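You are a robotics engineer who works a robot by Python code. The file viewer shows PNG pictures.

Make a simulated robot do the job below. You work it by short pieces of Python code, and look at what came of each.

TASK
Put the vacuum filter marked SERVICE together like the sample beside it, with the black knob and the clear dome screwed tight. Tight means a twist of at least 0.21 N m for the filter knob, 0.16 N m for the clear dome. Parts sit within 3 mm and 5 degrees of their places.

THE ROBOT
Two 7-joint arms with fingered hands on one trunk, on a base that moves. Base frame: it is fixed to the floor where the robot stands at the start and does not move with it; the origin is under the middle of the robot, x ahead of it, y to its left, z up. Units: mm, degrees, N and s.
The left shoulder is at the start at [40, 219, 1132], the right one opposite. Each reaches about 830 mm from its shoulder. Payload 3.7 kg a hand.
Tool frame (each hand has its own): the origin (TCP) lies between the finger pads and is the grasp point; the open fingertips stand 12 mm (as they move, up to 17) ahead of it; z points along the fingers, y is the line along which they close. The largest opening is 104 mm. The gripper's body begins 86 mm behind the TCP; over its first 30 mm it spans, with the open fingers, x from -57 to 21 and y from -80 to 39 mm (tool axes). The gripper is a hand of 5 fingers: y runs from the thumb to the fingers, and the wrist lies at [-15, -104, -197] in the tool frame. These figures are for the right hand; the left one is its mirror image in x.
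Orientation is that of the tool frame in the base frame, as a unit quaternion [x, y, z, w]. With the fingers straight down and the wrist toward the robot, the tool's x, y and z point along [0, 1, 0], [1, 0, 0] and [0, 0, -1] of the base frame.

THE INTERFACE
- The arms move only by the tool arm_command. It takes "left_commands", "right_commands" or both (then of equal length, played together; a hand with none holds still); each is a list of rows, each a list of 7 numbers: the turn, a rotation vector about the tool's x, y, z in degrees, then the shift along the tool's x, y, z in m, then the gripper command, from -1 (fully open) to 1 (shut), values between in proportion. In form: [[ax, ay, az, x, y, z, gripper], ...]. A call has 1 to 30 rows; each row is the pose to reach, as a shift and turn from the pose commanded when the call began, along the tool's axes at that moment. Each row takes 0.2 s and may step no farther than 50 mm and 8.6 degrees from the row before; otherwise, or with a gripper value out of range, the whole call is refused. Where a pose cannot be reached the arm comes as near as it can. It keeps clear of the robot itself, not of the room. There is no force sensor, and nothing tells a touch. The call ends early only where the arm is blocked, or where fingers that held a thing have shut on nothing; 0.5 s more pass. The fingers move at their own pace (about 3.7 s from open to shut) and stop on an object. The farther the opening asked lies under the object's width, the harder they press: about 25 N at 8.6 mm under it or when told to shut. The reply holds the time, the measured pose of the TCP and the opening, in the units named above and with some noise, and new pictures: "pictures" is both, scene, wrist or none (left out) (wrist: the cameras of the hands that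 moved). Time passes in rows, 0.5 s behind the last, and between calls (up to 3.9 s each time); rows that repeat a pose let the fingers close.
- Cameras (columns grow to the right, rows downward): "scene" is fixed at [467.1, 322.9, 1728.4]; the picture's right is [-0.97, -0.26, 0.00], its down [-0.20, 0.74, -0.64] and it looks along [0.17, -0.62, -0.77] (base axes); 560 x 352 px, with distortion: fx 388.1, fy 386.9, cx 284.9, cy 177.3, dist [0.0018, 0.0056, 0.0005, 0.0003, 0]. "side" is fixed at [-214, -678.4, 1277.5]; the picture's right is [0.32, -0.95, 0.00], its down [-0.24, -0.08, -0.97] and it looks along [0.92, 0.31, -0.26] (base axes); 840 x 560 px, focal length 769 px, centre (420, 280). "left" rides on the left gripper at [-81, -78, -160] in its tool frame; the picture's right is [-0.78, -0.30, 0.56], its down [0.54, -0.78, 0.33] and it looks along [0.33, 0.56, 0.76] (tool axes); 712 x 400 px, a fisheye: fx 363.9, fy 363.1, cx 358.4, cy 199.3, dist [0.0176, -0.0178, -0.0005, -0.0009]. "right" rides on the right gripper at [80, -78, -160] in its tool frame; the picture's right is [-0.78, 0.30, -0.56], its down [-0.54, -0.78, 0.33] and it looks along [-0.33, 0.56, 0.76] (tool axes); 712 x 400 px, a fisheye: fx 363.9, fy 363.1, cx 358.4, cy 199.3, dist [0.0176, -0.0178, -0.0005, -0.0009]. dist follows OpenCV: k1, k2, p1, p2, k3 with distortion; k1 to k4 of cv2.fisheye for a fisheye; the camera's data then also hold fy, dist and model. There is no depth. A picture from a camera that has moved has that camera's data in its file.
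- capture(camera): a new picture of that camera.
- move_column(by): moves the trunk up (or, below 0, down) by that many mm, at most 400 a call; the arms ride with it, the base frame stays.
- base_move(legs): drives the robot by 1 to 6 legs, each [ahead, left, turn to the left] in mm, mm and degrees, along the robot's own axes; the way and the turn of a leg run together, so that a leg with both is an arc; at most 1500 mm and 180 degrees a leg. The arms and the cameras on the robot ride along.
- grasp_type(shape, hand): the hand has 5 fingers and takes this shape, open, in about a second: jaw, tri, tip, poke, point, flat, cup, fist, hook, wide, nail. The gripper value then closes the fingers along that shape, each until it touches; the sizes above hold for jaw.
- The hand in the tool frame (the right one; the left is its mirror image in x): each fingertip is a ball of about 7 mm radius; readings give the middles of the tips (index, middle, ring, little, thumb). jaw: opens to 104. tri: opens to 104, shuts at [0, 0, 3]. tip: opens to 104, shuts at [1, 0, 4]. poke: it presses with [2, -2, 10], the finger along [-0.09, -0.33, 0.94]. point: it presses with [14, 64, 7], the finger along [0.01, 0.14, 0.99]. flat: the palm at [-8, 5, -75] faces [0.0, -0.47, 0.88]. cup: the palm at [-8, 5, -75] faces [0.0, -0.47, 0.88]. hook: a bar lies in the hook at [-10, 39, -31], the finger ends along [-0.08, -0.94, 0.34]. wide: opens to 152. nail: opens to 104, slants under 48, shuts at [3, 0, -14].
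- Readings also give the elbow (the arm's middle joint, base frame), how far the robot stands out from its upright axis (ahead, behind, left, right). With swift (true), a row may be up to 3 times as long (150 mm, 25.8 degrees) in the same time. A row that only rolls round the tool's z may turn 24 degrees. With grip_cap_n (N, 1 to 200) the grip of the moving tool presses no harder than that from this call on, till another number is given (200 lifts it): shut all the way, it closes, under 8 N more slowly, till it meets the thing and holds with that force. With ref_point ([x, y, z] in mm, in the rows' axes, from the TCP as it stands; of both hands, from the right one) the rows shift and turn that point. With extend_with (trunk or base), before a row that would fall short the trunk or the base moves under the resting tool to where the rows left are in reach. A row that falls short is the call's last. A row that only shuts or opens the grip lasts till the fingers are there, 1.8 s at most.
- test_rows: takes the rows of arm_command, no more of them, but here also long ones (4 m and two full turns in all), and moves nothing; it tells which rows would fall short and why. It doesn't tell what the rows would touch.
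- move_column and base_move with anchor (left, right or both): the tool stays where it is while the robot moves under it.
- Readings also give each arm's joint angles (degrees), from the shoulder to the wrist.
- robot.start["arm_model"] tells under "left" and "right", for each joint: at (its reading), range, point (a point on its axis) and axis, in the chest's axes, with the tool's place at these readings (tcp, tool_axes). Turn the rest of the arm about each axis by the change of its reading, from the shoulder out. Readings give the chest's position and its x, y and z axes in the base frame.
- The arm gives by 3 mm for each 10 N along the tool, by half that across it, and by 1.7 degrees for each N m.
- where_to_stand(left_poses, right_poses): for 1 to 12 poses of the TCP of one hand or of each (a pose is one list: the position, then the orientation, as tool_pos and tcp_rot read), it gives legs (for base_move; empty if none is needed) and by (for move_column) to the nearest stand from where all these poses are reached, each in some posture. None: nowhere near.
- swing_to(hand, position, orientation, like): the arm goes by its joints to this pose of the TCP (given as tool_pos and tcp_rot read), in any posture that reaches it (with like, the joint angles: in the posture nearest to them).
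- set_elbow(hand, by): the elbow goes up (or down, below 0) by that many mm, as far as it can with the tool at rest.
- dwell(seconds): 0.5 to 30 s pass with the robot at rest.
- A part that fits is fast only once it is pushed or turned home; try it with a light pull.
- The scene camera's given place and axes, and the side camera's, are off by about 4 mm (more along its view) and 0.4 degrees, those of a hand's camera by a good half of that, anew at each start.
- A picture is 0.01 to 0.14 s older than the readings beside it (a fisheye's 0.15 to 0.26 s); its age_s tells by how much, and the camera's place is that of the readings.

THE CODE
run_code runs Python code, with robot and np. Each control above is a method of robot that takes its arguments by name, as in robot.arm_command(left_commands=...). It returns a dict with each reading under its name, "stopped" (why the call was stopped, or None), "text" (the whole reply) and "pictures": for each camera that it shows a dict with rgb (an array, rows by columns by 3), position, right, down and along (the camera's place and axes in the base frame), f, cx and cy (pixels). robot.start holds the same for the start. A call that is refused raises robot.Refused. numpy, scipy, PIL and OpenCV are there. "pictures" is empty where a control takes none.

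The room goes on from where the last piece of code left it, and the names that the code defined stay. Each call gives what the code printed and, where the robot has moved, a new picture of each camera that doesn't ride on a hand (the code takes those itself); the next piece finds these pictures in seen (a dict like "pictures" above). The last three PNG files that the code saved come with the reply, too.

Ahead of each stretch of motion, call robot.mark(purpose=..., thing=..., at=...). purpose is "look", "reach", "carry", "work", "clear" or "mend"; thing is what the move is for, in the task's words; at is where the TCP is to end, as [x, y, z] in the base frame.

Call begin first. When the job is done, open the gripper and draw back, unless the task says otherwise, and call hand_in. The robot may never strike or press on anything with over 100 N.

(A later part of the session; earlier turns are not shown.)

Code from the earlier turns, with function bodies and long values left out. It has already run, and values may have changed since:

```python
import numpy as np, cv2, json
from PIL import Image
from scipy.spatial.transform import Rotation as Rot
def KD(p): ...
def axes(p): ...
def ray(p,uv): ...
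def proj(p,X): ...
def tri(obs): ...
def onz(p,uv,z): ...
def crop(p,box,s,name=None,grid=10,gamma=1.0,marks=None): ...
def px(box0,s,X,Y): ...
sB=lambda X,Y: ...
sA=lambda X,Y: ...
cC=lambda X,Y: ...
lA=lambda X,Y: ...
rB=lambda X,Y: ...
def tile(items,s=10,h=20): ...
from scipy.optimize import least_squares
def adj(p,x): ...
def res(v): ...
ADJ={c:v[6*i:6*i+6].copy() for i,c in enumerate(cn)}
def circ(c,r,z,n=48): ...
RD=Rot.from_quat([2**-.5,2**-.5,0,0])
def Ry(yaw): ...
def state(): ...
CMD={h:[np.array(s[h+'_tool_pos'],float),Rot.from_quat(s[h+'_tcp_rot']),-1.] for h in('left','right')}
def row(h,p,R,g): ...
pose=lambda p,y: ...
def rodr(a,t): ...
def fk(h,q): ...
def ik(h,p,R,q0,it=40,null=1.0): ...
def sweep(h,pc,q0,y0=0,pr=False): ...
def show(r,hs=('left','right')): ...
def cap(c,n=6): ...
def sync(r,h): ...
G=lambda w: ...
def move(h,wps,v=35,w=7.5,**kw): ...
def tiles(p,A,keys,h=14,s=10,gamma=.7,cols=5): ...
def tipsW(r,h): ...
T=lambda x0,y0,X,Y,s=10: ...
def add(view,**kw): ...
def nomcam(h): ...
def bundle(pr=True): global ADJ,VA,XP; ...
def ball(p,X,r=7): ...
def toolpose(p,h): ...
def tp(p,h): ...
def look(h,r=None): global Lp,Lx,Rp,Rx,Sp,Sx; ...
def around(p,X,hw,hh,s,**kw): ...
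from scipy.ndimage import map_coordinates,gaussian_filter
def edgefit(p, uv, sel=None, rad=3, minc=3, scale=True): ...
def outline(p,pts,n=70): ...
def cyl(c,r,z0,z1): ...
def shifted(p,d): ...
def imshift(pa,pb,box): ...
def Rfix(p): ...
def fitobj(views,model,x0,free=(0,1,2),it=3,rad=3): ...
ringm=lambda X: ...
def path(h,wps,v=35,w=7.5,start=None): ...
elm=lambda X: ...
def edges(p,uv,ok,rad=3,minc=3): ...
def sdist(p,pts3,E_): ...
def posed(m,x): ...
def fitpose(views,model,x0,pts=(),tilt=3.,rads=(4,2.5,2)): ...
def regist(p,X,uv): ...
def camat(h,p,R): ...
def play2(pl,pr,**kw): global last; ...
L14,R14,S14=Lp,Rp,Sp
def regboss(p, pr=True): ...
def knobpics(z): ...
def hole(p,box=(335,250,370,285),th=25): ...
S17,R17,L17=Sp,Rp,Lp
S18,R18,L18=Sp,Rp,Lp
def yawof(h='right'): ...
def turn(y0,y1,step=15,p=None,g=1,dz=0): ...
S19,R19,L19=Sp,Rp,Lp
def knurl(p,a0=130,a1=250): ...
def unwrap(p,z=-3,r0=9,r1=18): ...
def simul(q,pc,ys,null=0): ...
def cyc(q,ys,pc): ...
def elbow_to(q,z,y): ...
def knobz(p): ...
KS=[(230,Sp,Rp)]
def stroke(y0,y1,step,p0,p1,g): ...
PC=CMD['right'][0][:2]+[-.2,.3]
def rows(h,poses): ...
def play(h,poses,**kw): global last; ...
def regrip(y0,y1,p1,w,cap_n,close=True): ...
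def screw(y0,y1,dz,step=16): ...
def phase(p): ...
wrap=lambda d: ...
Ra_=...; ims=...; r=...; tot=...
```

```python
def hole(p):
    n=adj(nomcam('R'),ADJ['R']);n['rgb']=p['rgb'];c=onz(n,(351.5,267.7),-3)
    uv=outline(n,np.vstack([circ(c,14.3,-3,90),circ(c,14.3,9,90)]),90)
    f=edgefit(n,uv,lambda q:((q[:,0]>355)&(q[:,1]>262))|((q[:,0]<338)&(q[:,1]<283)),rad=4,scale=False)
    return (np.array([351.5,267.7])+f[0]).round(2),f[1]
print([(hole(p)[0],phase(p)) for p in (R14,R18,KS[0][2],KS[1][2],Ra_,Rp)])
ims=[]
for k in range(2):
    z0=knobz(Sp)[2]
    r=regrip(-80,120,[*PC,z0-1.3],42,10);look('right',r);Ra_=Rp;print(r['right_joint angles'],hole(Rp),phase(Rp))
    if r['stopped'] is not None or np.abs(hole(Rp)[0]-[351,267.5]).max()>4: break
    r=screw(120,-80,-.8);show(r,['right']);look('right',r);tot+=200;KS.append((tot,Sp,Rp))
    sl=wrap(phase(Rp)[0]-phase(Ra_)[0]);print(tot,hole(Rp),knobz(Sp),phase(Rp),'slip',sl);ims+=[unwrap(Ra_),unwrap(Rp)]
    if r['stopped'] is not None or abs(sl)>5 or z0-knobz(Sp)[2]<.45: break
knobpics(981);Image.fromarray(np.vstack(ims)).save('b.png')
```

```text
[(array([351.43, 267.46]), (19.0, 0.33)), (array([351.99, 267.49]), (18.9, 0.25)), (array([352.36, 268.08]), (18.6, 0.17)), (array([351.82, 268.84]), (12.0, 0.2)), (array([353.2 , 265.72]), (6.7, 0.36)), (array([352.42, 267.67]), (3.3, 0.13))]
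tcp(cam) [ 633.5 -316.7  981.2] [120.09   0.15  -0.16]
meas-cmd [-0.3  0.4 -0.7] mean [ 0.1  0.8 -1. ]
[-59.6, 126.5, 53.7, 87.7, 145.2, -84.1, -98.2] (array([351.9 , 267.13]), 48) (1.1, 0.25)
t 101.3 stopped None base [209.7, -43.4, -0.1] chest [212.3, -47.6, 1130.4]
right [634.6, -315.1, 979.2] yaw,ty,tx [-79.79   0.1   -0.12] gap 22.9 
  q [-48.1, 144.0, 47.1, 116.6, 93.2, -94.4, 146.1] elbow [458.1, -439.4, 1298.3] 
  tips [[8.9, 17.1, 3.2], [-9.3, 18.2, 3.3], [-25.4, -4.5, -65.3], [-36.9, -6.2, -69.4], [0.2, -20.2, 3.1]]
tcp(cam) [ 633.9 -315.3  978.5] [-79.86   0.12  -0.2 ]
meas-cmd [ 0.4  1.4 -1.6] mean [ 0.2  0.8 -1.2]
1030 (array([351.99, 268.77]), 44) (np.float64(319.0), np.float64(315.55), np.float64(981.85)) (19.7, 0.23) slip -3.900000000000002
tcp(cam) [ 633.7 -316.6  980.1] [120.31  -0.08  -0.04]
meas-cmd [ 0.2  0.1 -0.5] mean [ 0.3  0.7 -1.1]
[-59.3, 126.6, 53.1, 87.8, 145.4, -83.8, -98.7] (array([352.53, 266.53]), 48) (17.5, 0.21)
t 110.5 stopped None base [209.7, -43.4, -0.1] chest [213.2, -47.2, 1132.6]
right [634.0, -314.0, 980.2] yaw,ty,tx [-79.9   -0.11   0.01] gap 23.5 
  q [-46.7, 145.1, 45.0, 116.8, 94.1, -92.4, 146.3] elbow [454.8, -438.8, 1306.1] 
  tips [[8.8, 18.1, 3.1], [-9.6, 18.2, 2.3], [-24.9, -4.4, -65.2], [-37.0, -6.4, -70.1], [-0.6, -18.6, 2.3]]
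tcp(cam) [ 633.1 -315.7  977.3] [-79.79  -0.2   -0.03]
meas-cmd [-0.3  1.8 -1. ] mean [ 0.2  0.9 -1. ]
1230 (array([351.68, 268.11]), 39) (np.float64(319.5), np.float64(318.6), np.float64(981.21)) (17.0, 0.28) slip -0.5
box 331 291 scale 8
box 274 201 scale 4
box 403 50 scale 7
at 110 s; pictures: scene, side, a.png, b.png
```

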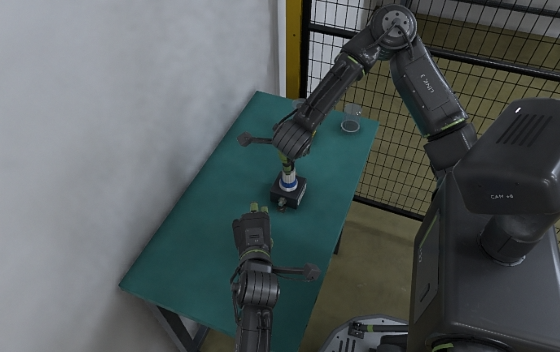

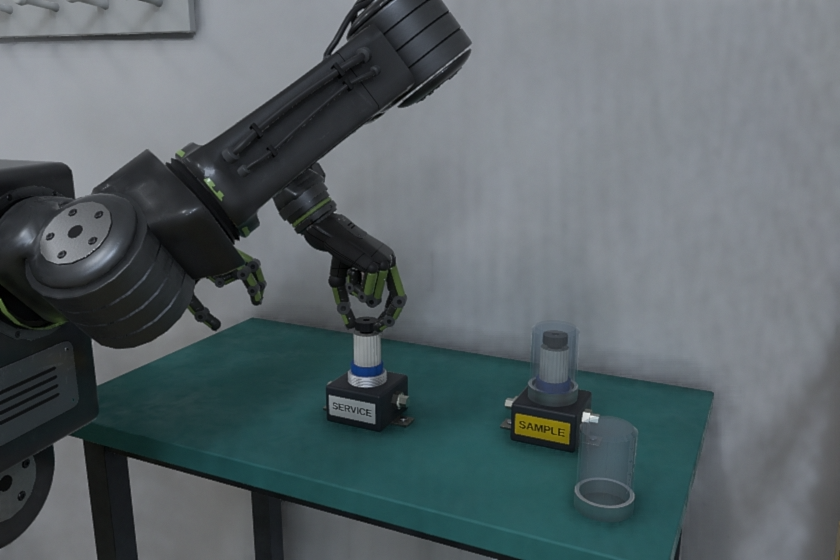

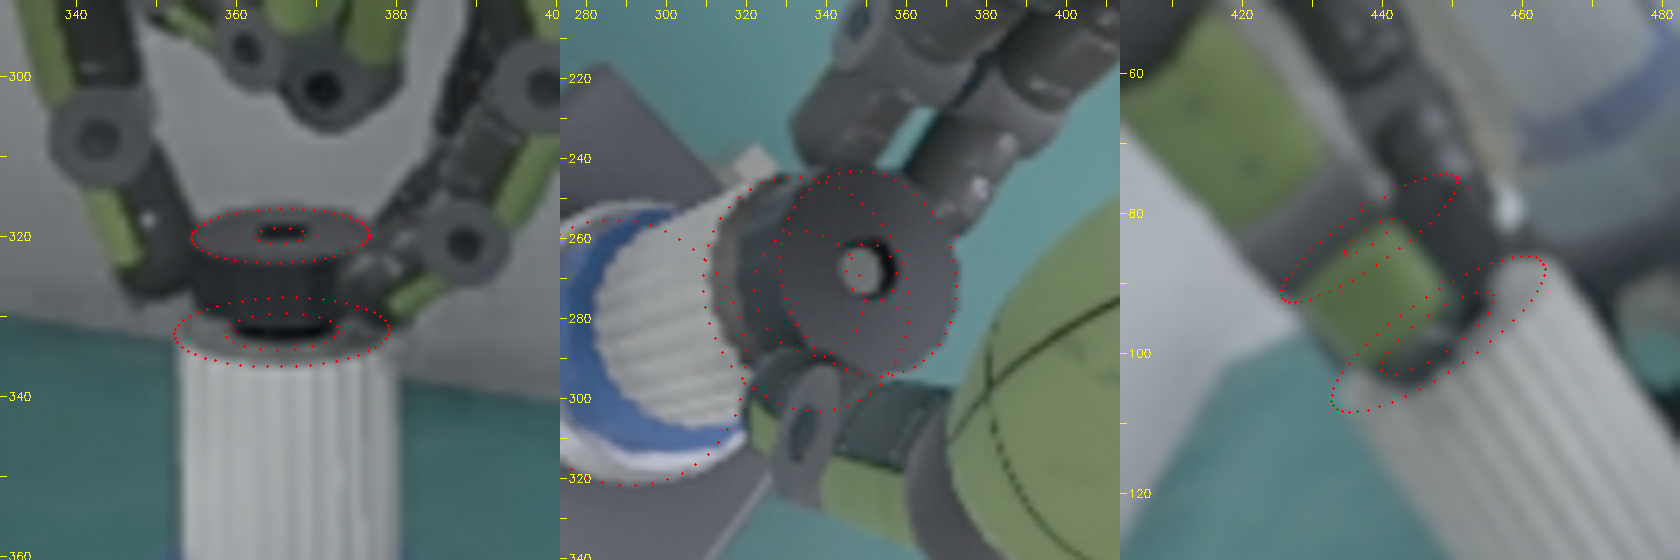

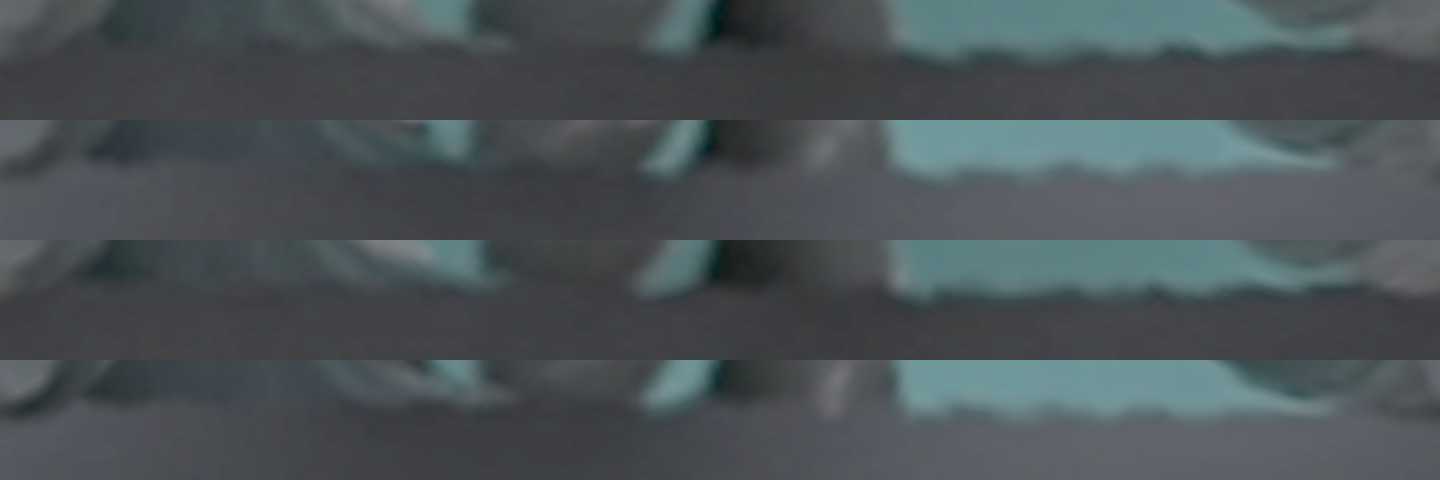

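```python
r=regrip(-80,120,[*PC,980.0],42,16);look('right',r);ph=phase(Rp);print(r['right_joint angles'],hole(Rp),ph,r['right_fingertips']);ims=[unwrap(Rp)];TK=[(120,r,Rp,Lp,Sp)]
def yawerr(r,p,y): 
    a=(Rot.from_quat(r['right_tcp_rot'])*RD.inv()).as_euler('zyx',degrees=True)[0];b=(toolpose(p,'R')[1]*RD.inv()).as_euler('zyx',degrees=True)[0];return round(a-y,2),round(b-y,2)
y=120
for y1 in(86,52,18,-16,-50,-80):
    r=play('right',turn(y,y1,12));y=y1;look('right',r);ph2=phase(Rp);sl=wrap(ph2[0]-ph[0]);ph=ph2;TK.append((y,r,Rp,Lp,Sp))
    ye=yawerr(r,Rp,y);print(y,'yawerr',ye,'slip',round(sl,1),hole(Rp),ph,r['right_finger_gap'],np.array(r['right_fingertips'])[[0,1,4]].tolist());ims.append(unwrap(Rp))
    if r['stopped'] is not None or abs(sl)>4 or np.mean(ye)>.5: break
knobpics(981);Image.fromarray(np.vstack(ims)).save('b.png')
```

```text
tcp(cam) [ 633.3 -314.9  977.4] [119.99   0.03   0.07]
meas-cmd [-0.5  1.6 -1.7] mean [ 0.   1.1 -1.2]
[-59.2, 126.6, 52.6, 87.8, 145.7, -83.3, -98.9] (array([352.54, 266.84]), 47) (14.9, 0.26) [[9.0, 17.4, 3.9], [-7.9, 18.5, 2.9], [-25.2, -7.5, -60.3], [-36.4, -7.7, -64.6], [-0.6, -18.6, 2.3]]
tcp(cam) [ 634.1 -315.3  978.8] [86.22 -0.09  0.03]
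meas-cmd [-0.3  1.3 -1. ] mean [-0.2  1.1 -1.1]
86 yawerr (np.float64(0.1), np.float64(0.22)) slip -2.9 (array([351.77, 266.58]), 48) (12.0, 0.22) 22.7 [[9.0, 17.4, 3.9], [-9.3, 18.4, 2.4], [-0.6, -18.6, 2.3]]
tcp(cam) [ 634.1 -317.1  978.2] [51.91  0.03 -0.07]
meas-cmd [-0.4  0.5 -1.4] mean [-0.2  1.1 -1.2]
52 yawerr (np.float64(-0.17), np.float64(-0.09)) slip 0.4 (array([351.54, 267.25]), 46) (12.4, 0.32) 22.0 [[8.5, 16.8, 4.2], [-10.1, 16.9, 2.9], [0.3, -18.8, 2.5]]
tcp(cam) [ 632.7 -315.5  979.2] [18.14 -0.23 -0.2 ]
meas-cmd [-0.9  1.4 -0.9] mean [-0.4  1.1 -1.1]
18 yawerr (np.float64(-0.02), np.float64(0.14)) slip -0.5 (array([350.67, 267.65]), 47) (11.9, 0.29) 21.2 [[8.5, 16.8, 4.2], [-8.2, 17.5, 3.2], [-0.6, -20.6, 2.5]]
tcp(cam) [ 633.3 -316.2  977.8] [-15.9    0.07  -0.08]
meas-cmd [-0.8  1.2 -1.6] mean [-0.5  1.3 -1.3]
-16 yawerr (np.float64(0.15), np.float64(0.1)) slip -3.5 (array([351.44, 267.75]), 48) (8.4, 0.28) 21.0 [[8.5, 16.8, 4.2], [-8.2, 17.5, 3.2], [-0.8, -19.5, 2.4]]
tcp(cam) [ 633.9 -315.9  978. ] [-49.91   0.08   0.07]
meas-cmd [-0.5  1.2 -1.4] mean [-0.6  1.2 -1.3]
-50 yawerr (np.float64(0.13), np.float64(0.09)) slip 2.5 (array([350.32, 268.41]), 45) (10.9, 0.22) 19.8 [[8.5, 16.8, 4.2], [-8.2, 17.5, 3.2], [0.0, -19.6, 2.7]]
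tcp(cam) [ 632.7 -315.9  977.3] [-79.92   0.05  -0.24]
meas-cmd [-0.3  0.8 -2.2] mean [-0.5  1.1 -1.4]
-80 yawerr (np.float64(0.1), np.float64(0.08)) slip -1.7 (array([350.7 , 268.46]), 40) (9.2, 0.28) 20.1 [[8.5, 16.8, 4.2], [-7.9, 16.8, 4.5], [0.0, -19.6, 2.7]]
box 331 291 scale 8
box 273 201 scale 4
box 404 50 scale 7
at 124 s; pictures: scene, side, a.png, b.png
```

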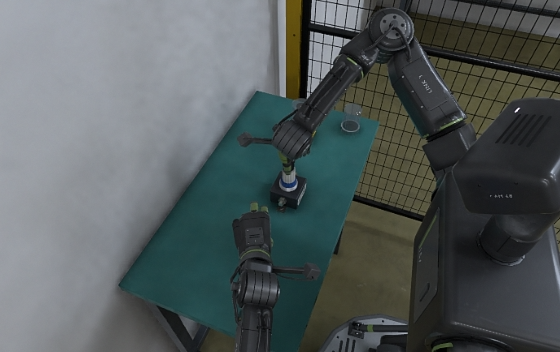

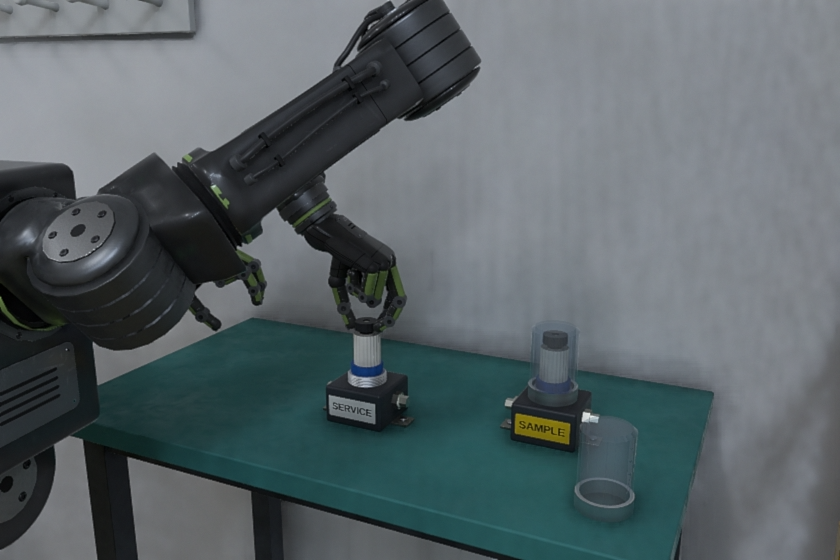

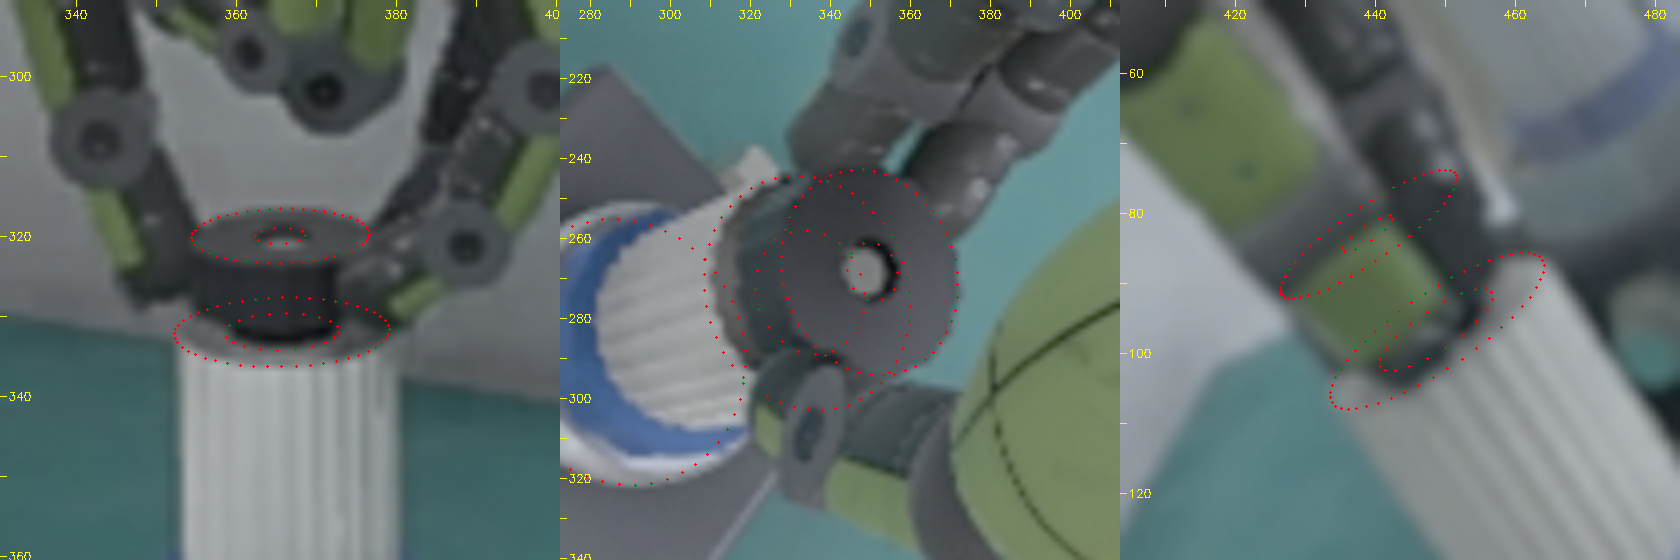

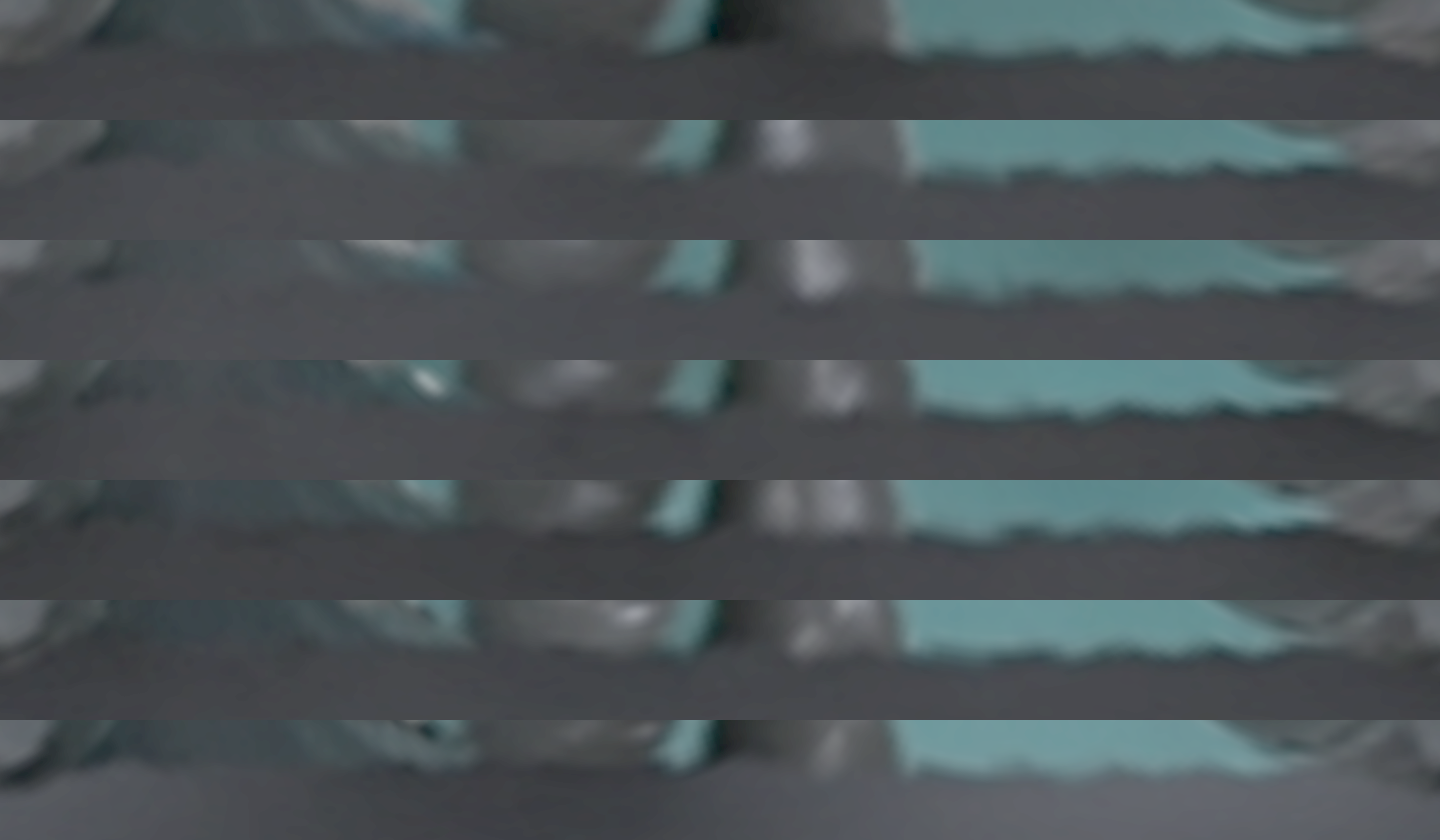

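```python
tot+=200;KS.append((tot,Sp,Rp))
r=regrip(-80,120,[*PC,979.6],42,16);look('right',r);ph=phase(Rp);print(r['right_joint angles'],hole(Rp),ph,r['right_fingertips']);ims=[unwrap(Rp)];TK0=TK;TK=[(120,r,Rp,Lp,Sp)]
y=120
for y1 in(86,52,18,-16,-50,-80):
    r=play('right',turn(y,y1,12));y=y1;look('right',r);ph2=phase(Rp);sl=wrap(ph2[0]-ph[0]);ph=ph2;TK.append((y,r,Rp,Lp,Sp))
    ye=yawerr(r,Rp,y);print(y,'yawerr',ye,'slip',round(sl,1),hole(Rp),ph,r['right_finger_gap'],np.array(r['right_fingertips'])[[0,1,4]].tolist());ims.append(unwrap(Rp))
    if r['stopped'] is not None or abs(sl)>4.5 or np.mean(ye)>.45: break
knobpics(980.4);Image.fromarray(np.vstack(ims)).save('b.png')
```

```text
tcp(cam) [ 633.7 -315.   977.7] [119.91   0.23   0.14]
meas-cmd [-0.1  0.7 -1.5] mean [-0.5  1.  -1.5]
[-60.1, 126.4, 54.0, 87.7, 145.2, -83.9, -98.2] (array([351.64, 267.78]), 47) (5.4, 0.29) [[8.5, 16.8, 4.2], [-9.2, 17.6, 2.9], [-25.4, -7.3, -59.4], [-36.0, -7.4, -66.4], [-0.5, -18.8, 3.5]]
tcp(cam) [ 632.  -316.1  977.7] [86.34  0.16  0.04]
meas-cmd [-1.   0.8 -1.2] mean [-0.6  1.  -1.5]
86 yawerr (np.float64(0.33), np.float64(0.34)) slip -6.6 (array([352.14, 268.45]), 46) (21.3, 0.21) 20.7 [[9.7, 15.9, 4.0], [-9.2, 17.6, 2.9], [-2.8, -18.9, 3.2]]
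box 331 291 scale 8
box 276 196 scale 4
box 404 50 scale 7
at 130 s; pictures: scene, side, a.png, b.png
```

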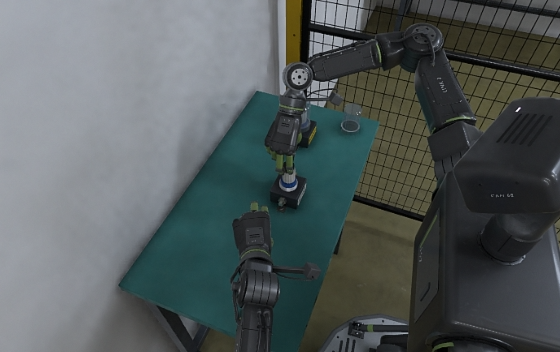

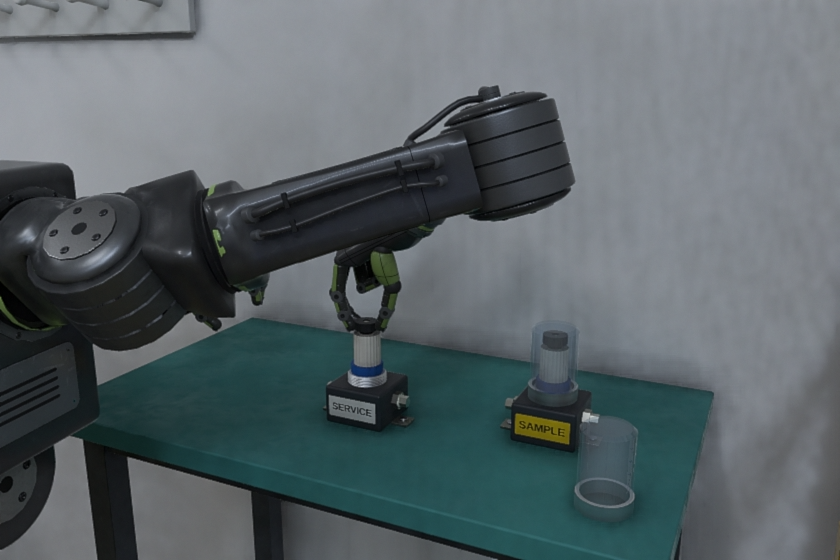

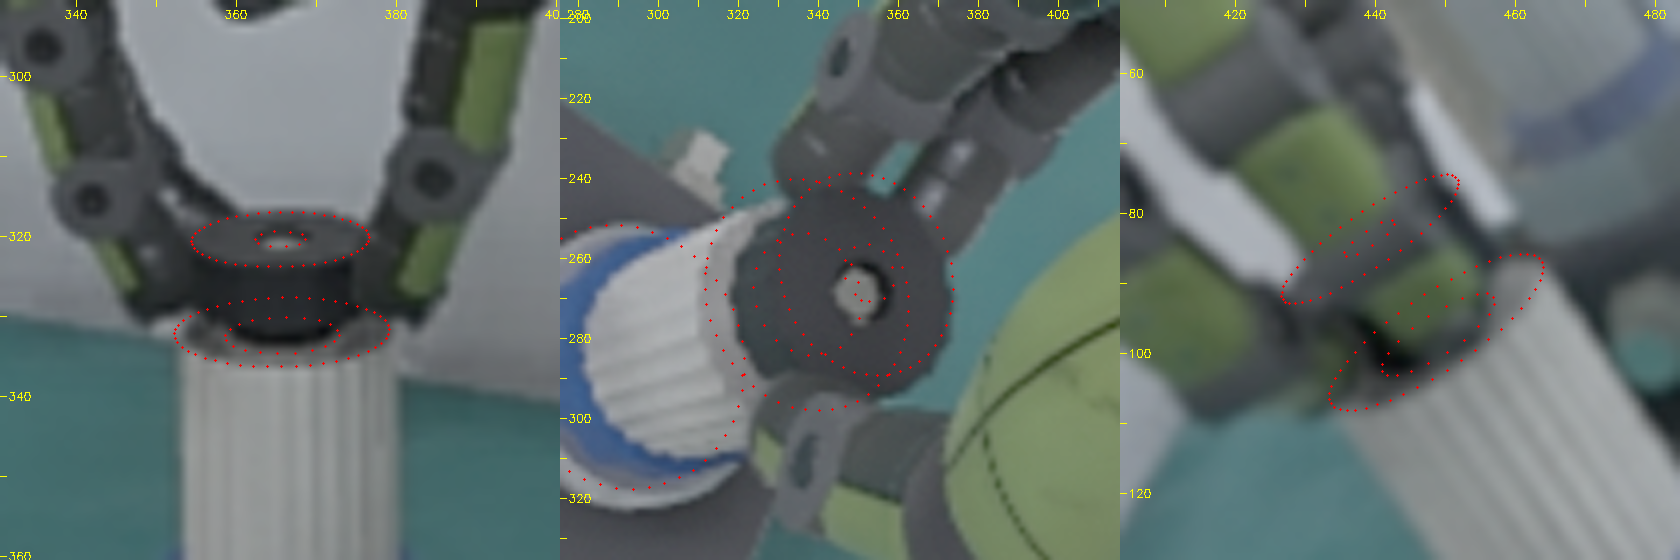

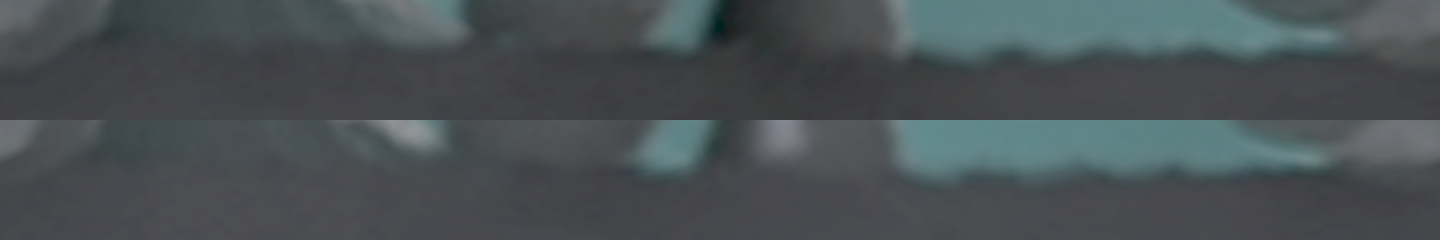

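```python
def tighten(y0,y1,cap_n):
    p=CMD['right'][0];return play('right',[[p,Ry(y0+(y1-y0)*k),1] for k in(.33,.68,.96,1)],grip_cap_n=cap_n)
for y1 in(75,63.5,52):
    r=tighten(y,y1,25);y=y1;look('right',r);ph2=phase(Rp);sl=(ph2[0]-ph[0]+17)%22.5-17;ph=ph2;TK.append((y,r,Rp,Lp,Sp))
    ye=yawerr(r,Rp,y);print(y,'yawerr',ye,'slip',round(sl,1),hole(Rp),ph,r['right_finger_gap'],np.array(r['right_fingertips'])[[0,1,4]].tolist());ims.append(unwrap(Rp))
    if r['stopped'] is not None or sl<-9.5 or np.mean(ye)>.75: break
knobpics(980.4);Image.fromarray(np.vstack(ims)).save('b.png')
Image.fromarray(np.vstack([TK0[2][2]['rgb'],Rp['rgb']])).save('c.png')
```

```text
tcp(cam) [ 632.5 -316.1  976.8] [75.31  0.07  0.04]
meas-cmd [-0.8  0.8 -1.6] mean [-0.6  0.9 -1.6]
75 yawerr (np.float64(0.41), np.float64(0.31)) slip 1.1 (array([352.02, 267.68]), 47) (22.4, 0.21) 19.0 [[9.7, 15.9, 4.0], [-9.2, 17.6, 2.9], [-1.0, -18.5, 2.6]]
tcp(cam) [ 633.  -315.7  977.1] [63.87  0.13  0.1 ]
meas-cmd [-0.5  1.  -1.5] mean [-0.5  0.9 -1.6]
63.5 yawerr (np.float64(0.26), np.float64(0.37)) slip -2.2 (array([352.21, 267.65]), 47) (20.2, 0.19) 18.6 [[9.7, 15.9, 4.0], [-9.2, 17.6, 2.9], [-2.4, -18.8, 3.9]]
tcp(cam) [ 632.  -314.5  977.1] [52.6   0.29  0.06]
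meas-cmd [-1.   1.8 -1.5] mean [-0.6  1.  -1.6]
52 yawerr (np.float64(0.55), np.float64(0.6)) slip -0.3 (array([351.68, 267.86]), 46) (19.9, 0.24) 18.7 [[11.1, 16.0, 4.1], [-9.2, 17.6, 2.9], [-0.9, -19.1, 1.9]]
box 331 291 scale 8
box 275 198 scale 4
box 404 51 scale 7
at 133 s; pictures: scene, side, a.png, b.png, c.png
```

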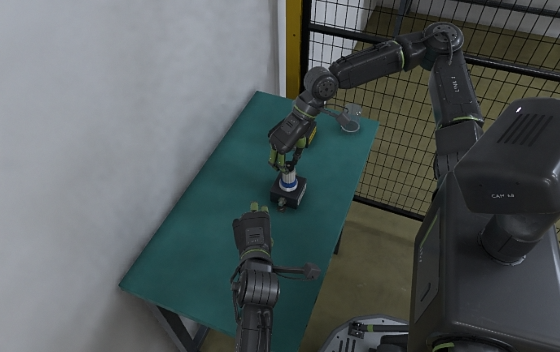

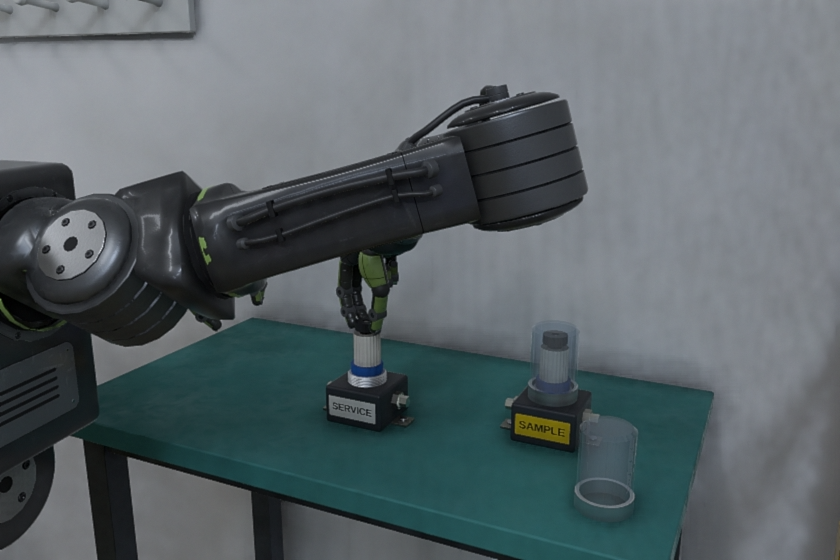

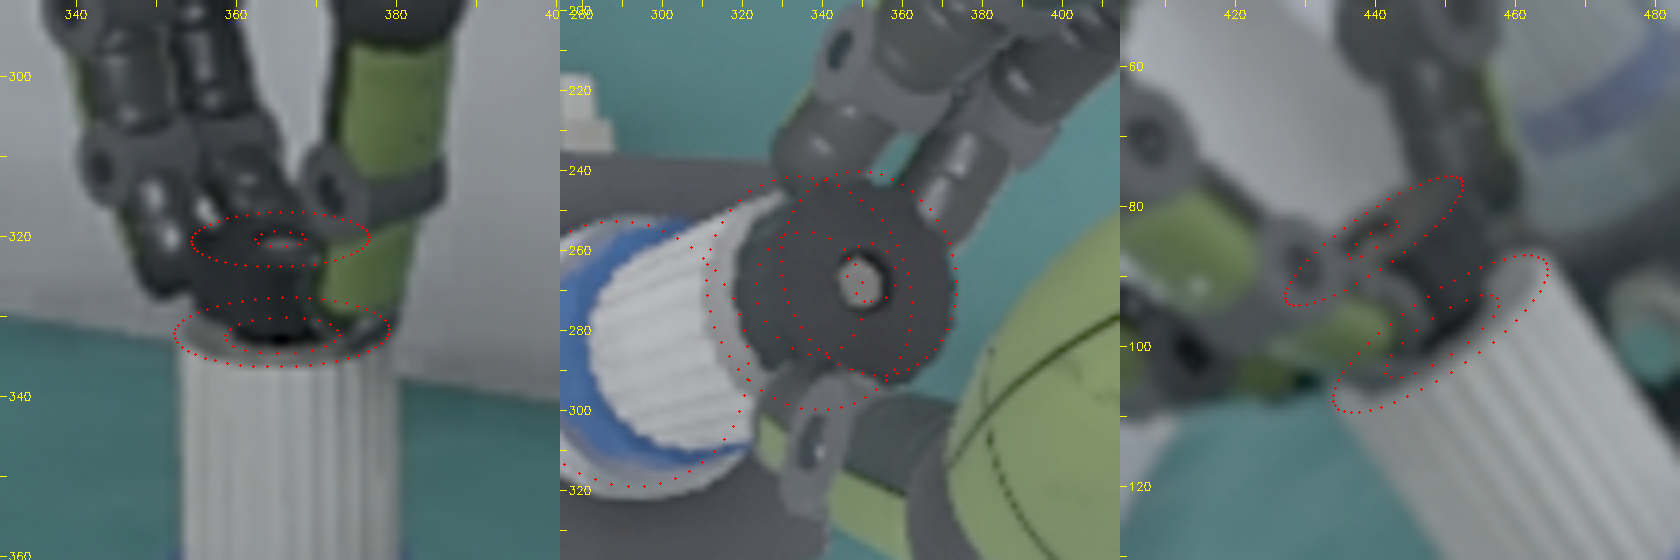

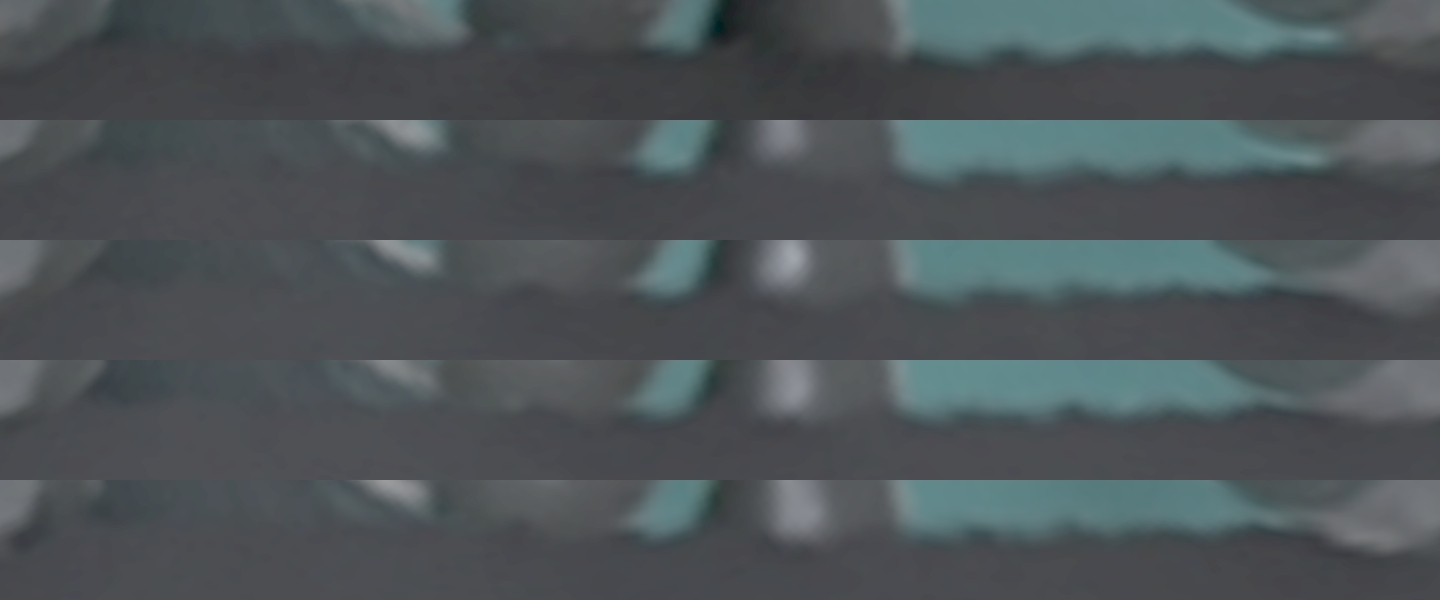

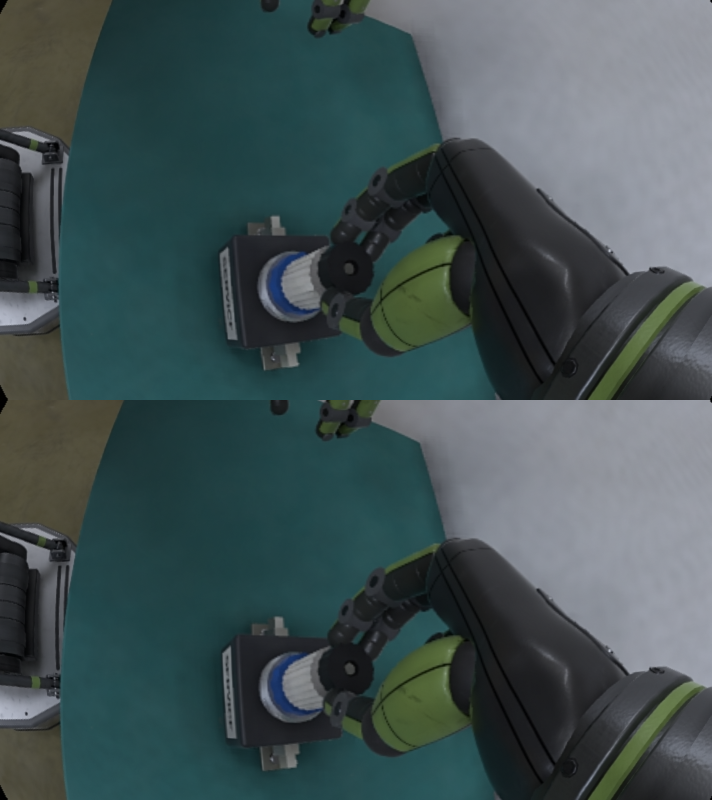

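```python
def tighten(y0,y1,cap_n):
    p=CMD['right'][0];return play('right',[[p,Ry(y0+(y1-y0)*k),1] for k in(.3,.62,.88,.98,.998,1)],grip_cap_n=cap_n)
for y1 in(41,):
    r=tighten(y,y1,25);y=y1;look('right',r);ph2=phase(Rp);sl=(ph2[0]-ph[0]+17)%22.5-17;ph=ph2;TK.append((y,r,Rp,Lp,Sp))
    ye=yawerr(r,Rp,y);print(y,'yawerr',ye,'slip',round(sl,1),hole(Rp),ph,r['right_finger_gap'],np.array(r['right_fingertips'])[[0,1,4]].tolist());ims.append(unwrap(Rp))
knobpics(980.4);Image.fromarray(np.vstack(ims)).save('b.png')
```

```text
tcp(cam) [ 630.1 -312.2  977.9] [41.61  0.2   0.21]
meas-cmd [-2.8  3.6 -1. ] mean [-1.   1.5 -1.4]
41 yawerr (np.float64(0.59), np.float64(0.61)) slip 2.8 (array([354.42, 266.31]), 27) (0.2, 0.27) 19.0 [[9.0, 14.0, 3.6], [-9.2, 17.9, 3.5], [3.0, -18.5, 1.8]]
box 331 291 scale 8
box 279 201 scale 4
box 403 50 scale 7
at 135 s; pictures: scene, side, a.png, b.png
```

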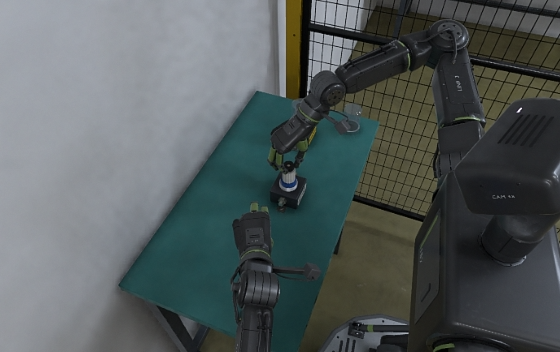

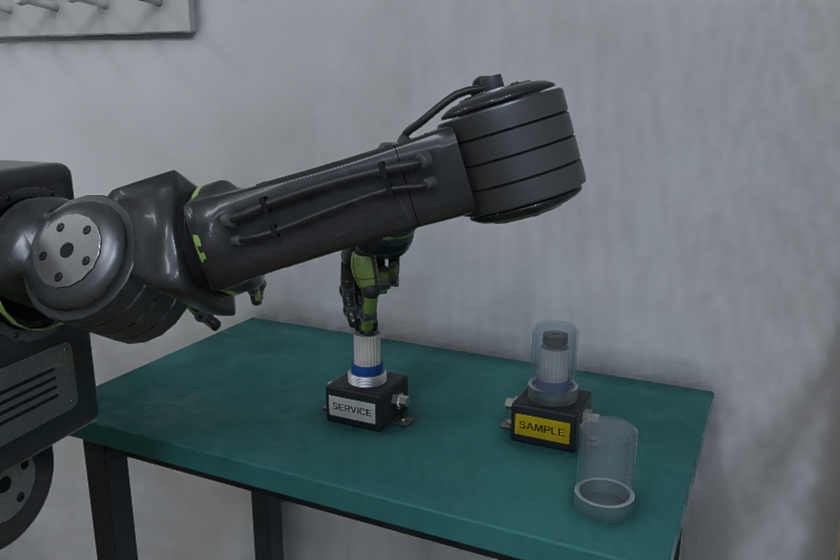

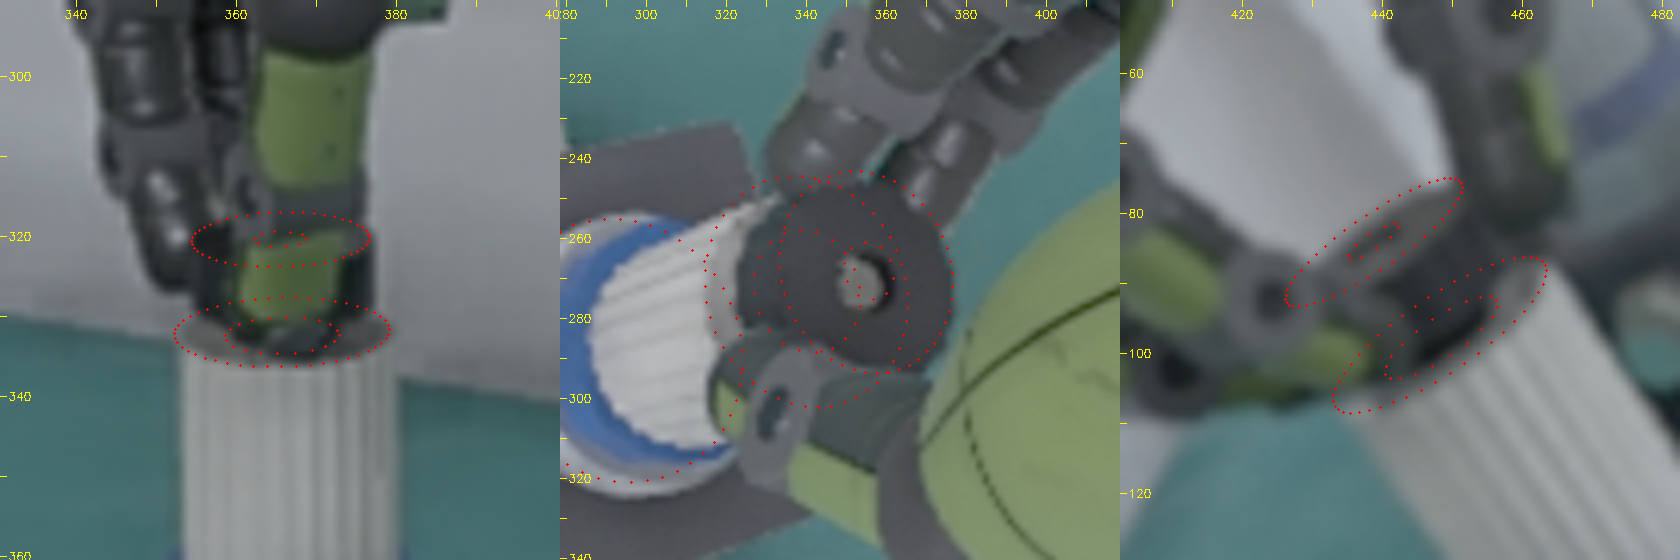

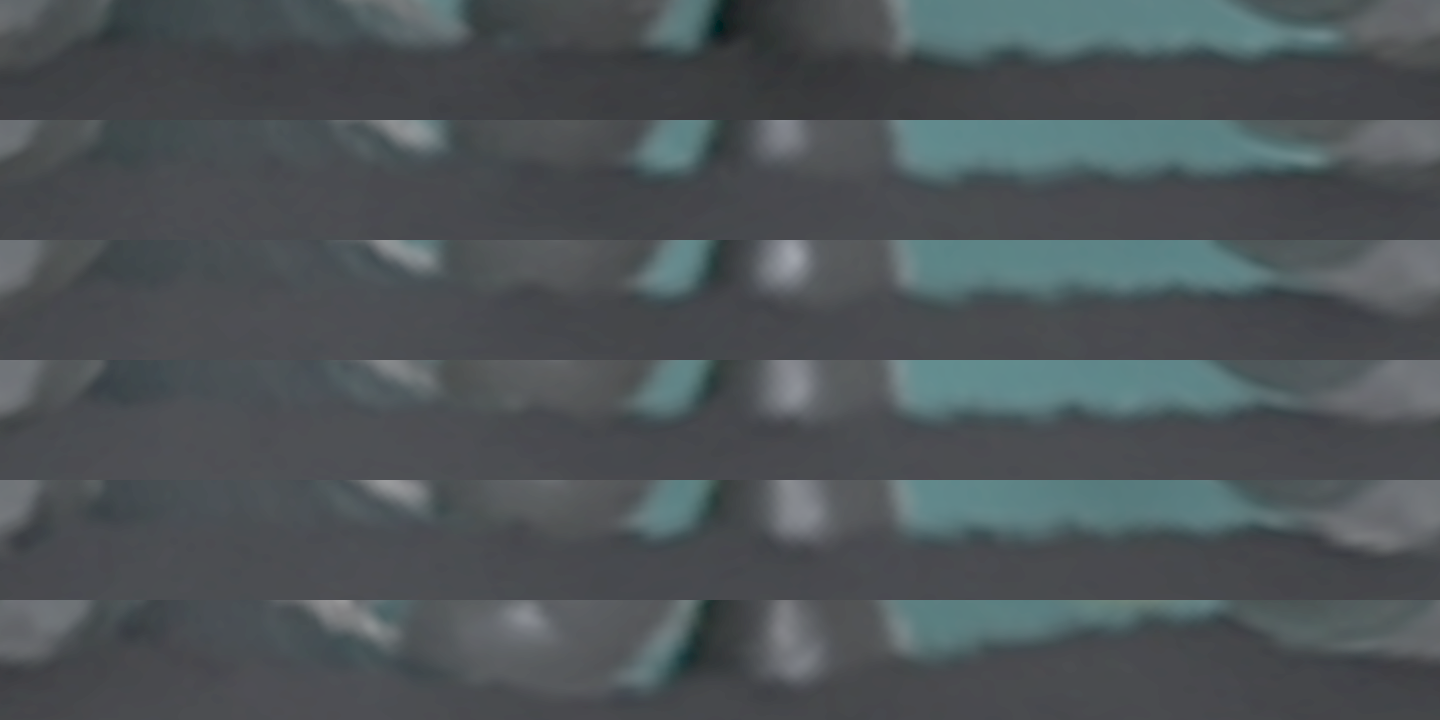

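```python
def hole(p):
    n=adj(nomcam('R'),ADJ['R']);n['rgb']=p['rgb']
    g=cv2.GaussianBlur(p['rgb'].astype(np.float32).mean(2),(0,0),2.5)[260:277,342:360];j,i=np.unravel_index(np.argmax(g),g.shape);c0=np.array([i+342+2.,j+260.])
    if g.max()-np.median(g)<8: c0=np.array([351.5,267.7])
    for rad in(3,2):
        c=onz(n,c0,-3);uv=outline(n,np.vstack([circ(c,14.3,-3,90),circ(c,14.3,9,90)]),90);d=c0-[351.5,267.7]
        f=edgefit(n,uv,lambda q:((q[:,0]>358+d[0])&(q[:,1]>262+d[1]))|((q[:,0]<334+d[0])&(q[:,1]<278+d[1])),rad=rad,scale=False);c0=c0+f[0]
    return c0.round(2),f[1]
Rload,Lload,Sload=Rp,Lp,Sp
p=CMD['right'][0]
r=play('right',[[p,Ry(41),G(42)]]);look('right',r);Rfree,Lfree,Sfree=Rp,Lp,Sp;print(yawerr(r,Rp,41))
for yy,_,P_,_,_ in TK+[(41,0,Rp,0,0)]: print(yy,hole(P_),phase(P_))
# camera motion between two hand pictures, from still things
def depthpt(p,uv):
    X=onz(p,uv,850.5)
    return X
def relpose(pa,pb,boxes):
    A=adj(pa,ADJ['R']);X=[];U=[]
    for (u,v,hw,z) in boxes:
        try: d,cc=imshift(pa,pb,(u-hw,v-hw,u+hw,v+hw))
        except cv2.error: continue
        if cc>.9: X.append(onz(A,(u,v),z));U.append(np.array([u,v])+d);print((u,v),d.round(2),round(cc,3))
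    t0=toolpose(pa,'R')[0];X=np.array(X);U=np.array(U)
    f=lambda x:np.r_[((proj(A,Rot.from_rotvec(np.radians(x[3:])).inv().apply(X-t0-x[:3])+t0)-U)/.08).ravel(),x[:3]/3,x[3:5]/.3]
    so=least_squares(f,np.zeros(6));print('shift,turn',so.x.round(2),'sd',np.sqrt(np.diag(np.linalg.inv(so.jac.T@so.jac))).round(2),'cost',round(so.cost,1));return so.x
crop(dict(rgb=np.vstack([Rload['rgb'],Rfree['rgb']])),(0,0,712,800),1.5,'a.png',grid=20,gamma=.7);
```

```text
tcp(cam) [ 634.7 -317.2  977.1] [41.02  0.07 -0.05]
meas-cmd [ 0.8 -0.6 -1.9] mean [-0.9  1.2 -1.4]
(np.float64(-0.18), np.float64(0.02))
120 (array([351.6 , 267.65]), 40) (5.5, 0.29)
86 (array([352.18, 268.34]), 41) (21.4, 0.22)
75 (array([352.04, 267.76]), 41) (22.2, 0.2)
63.5 (array([352.19, 267.85]), 41) (19.8, 0.19)
52 (array([351.71, 268.01]), 40) (19.4, 0.24)
41 (array([356.05, 270.98]), 40) (12.0, 0.29)
41 (array([348.95, 266.17]), 40) (11.5, 0.29)
at 136 s; pictures: scene, side, a.png
```

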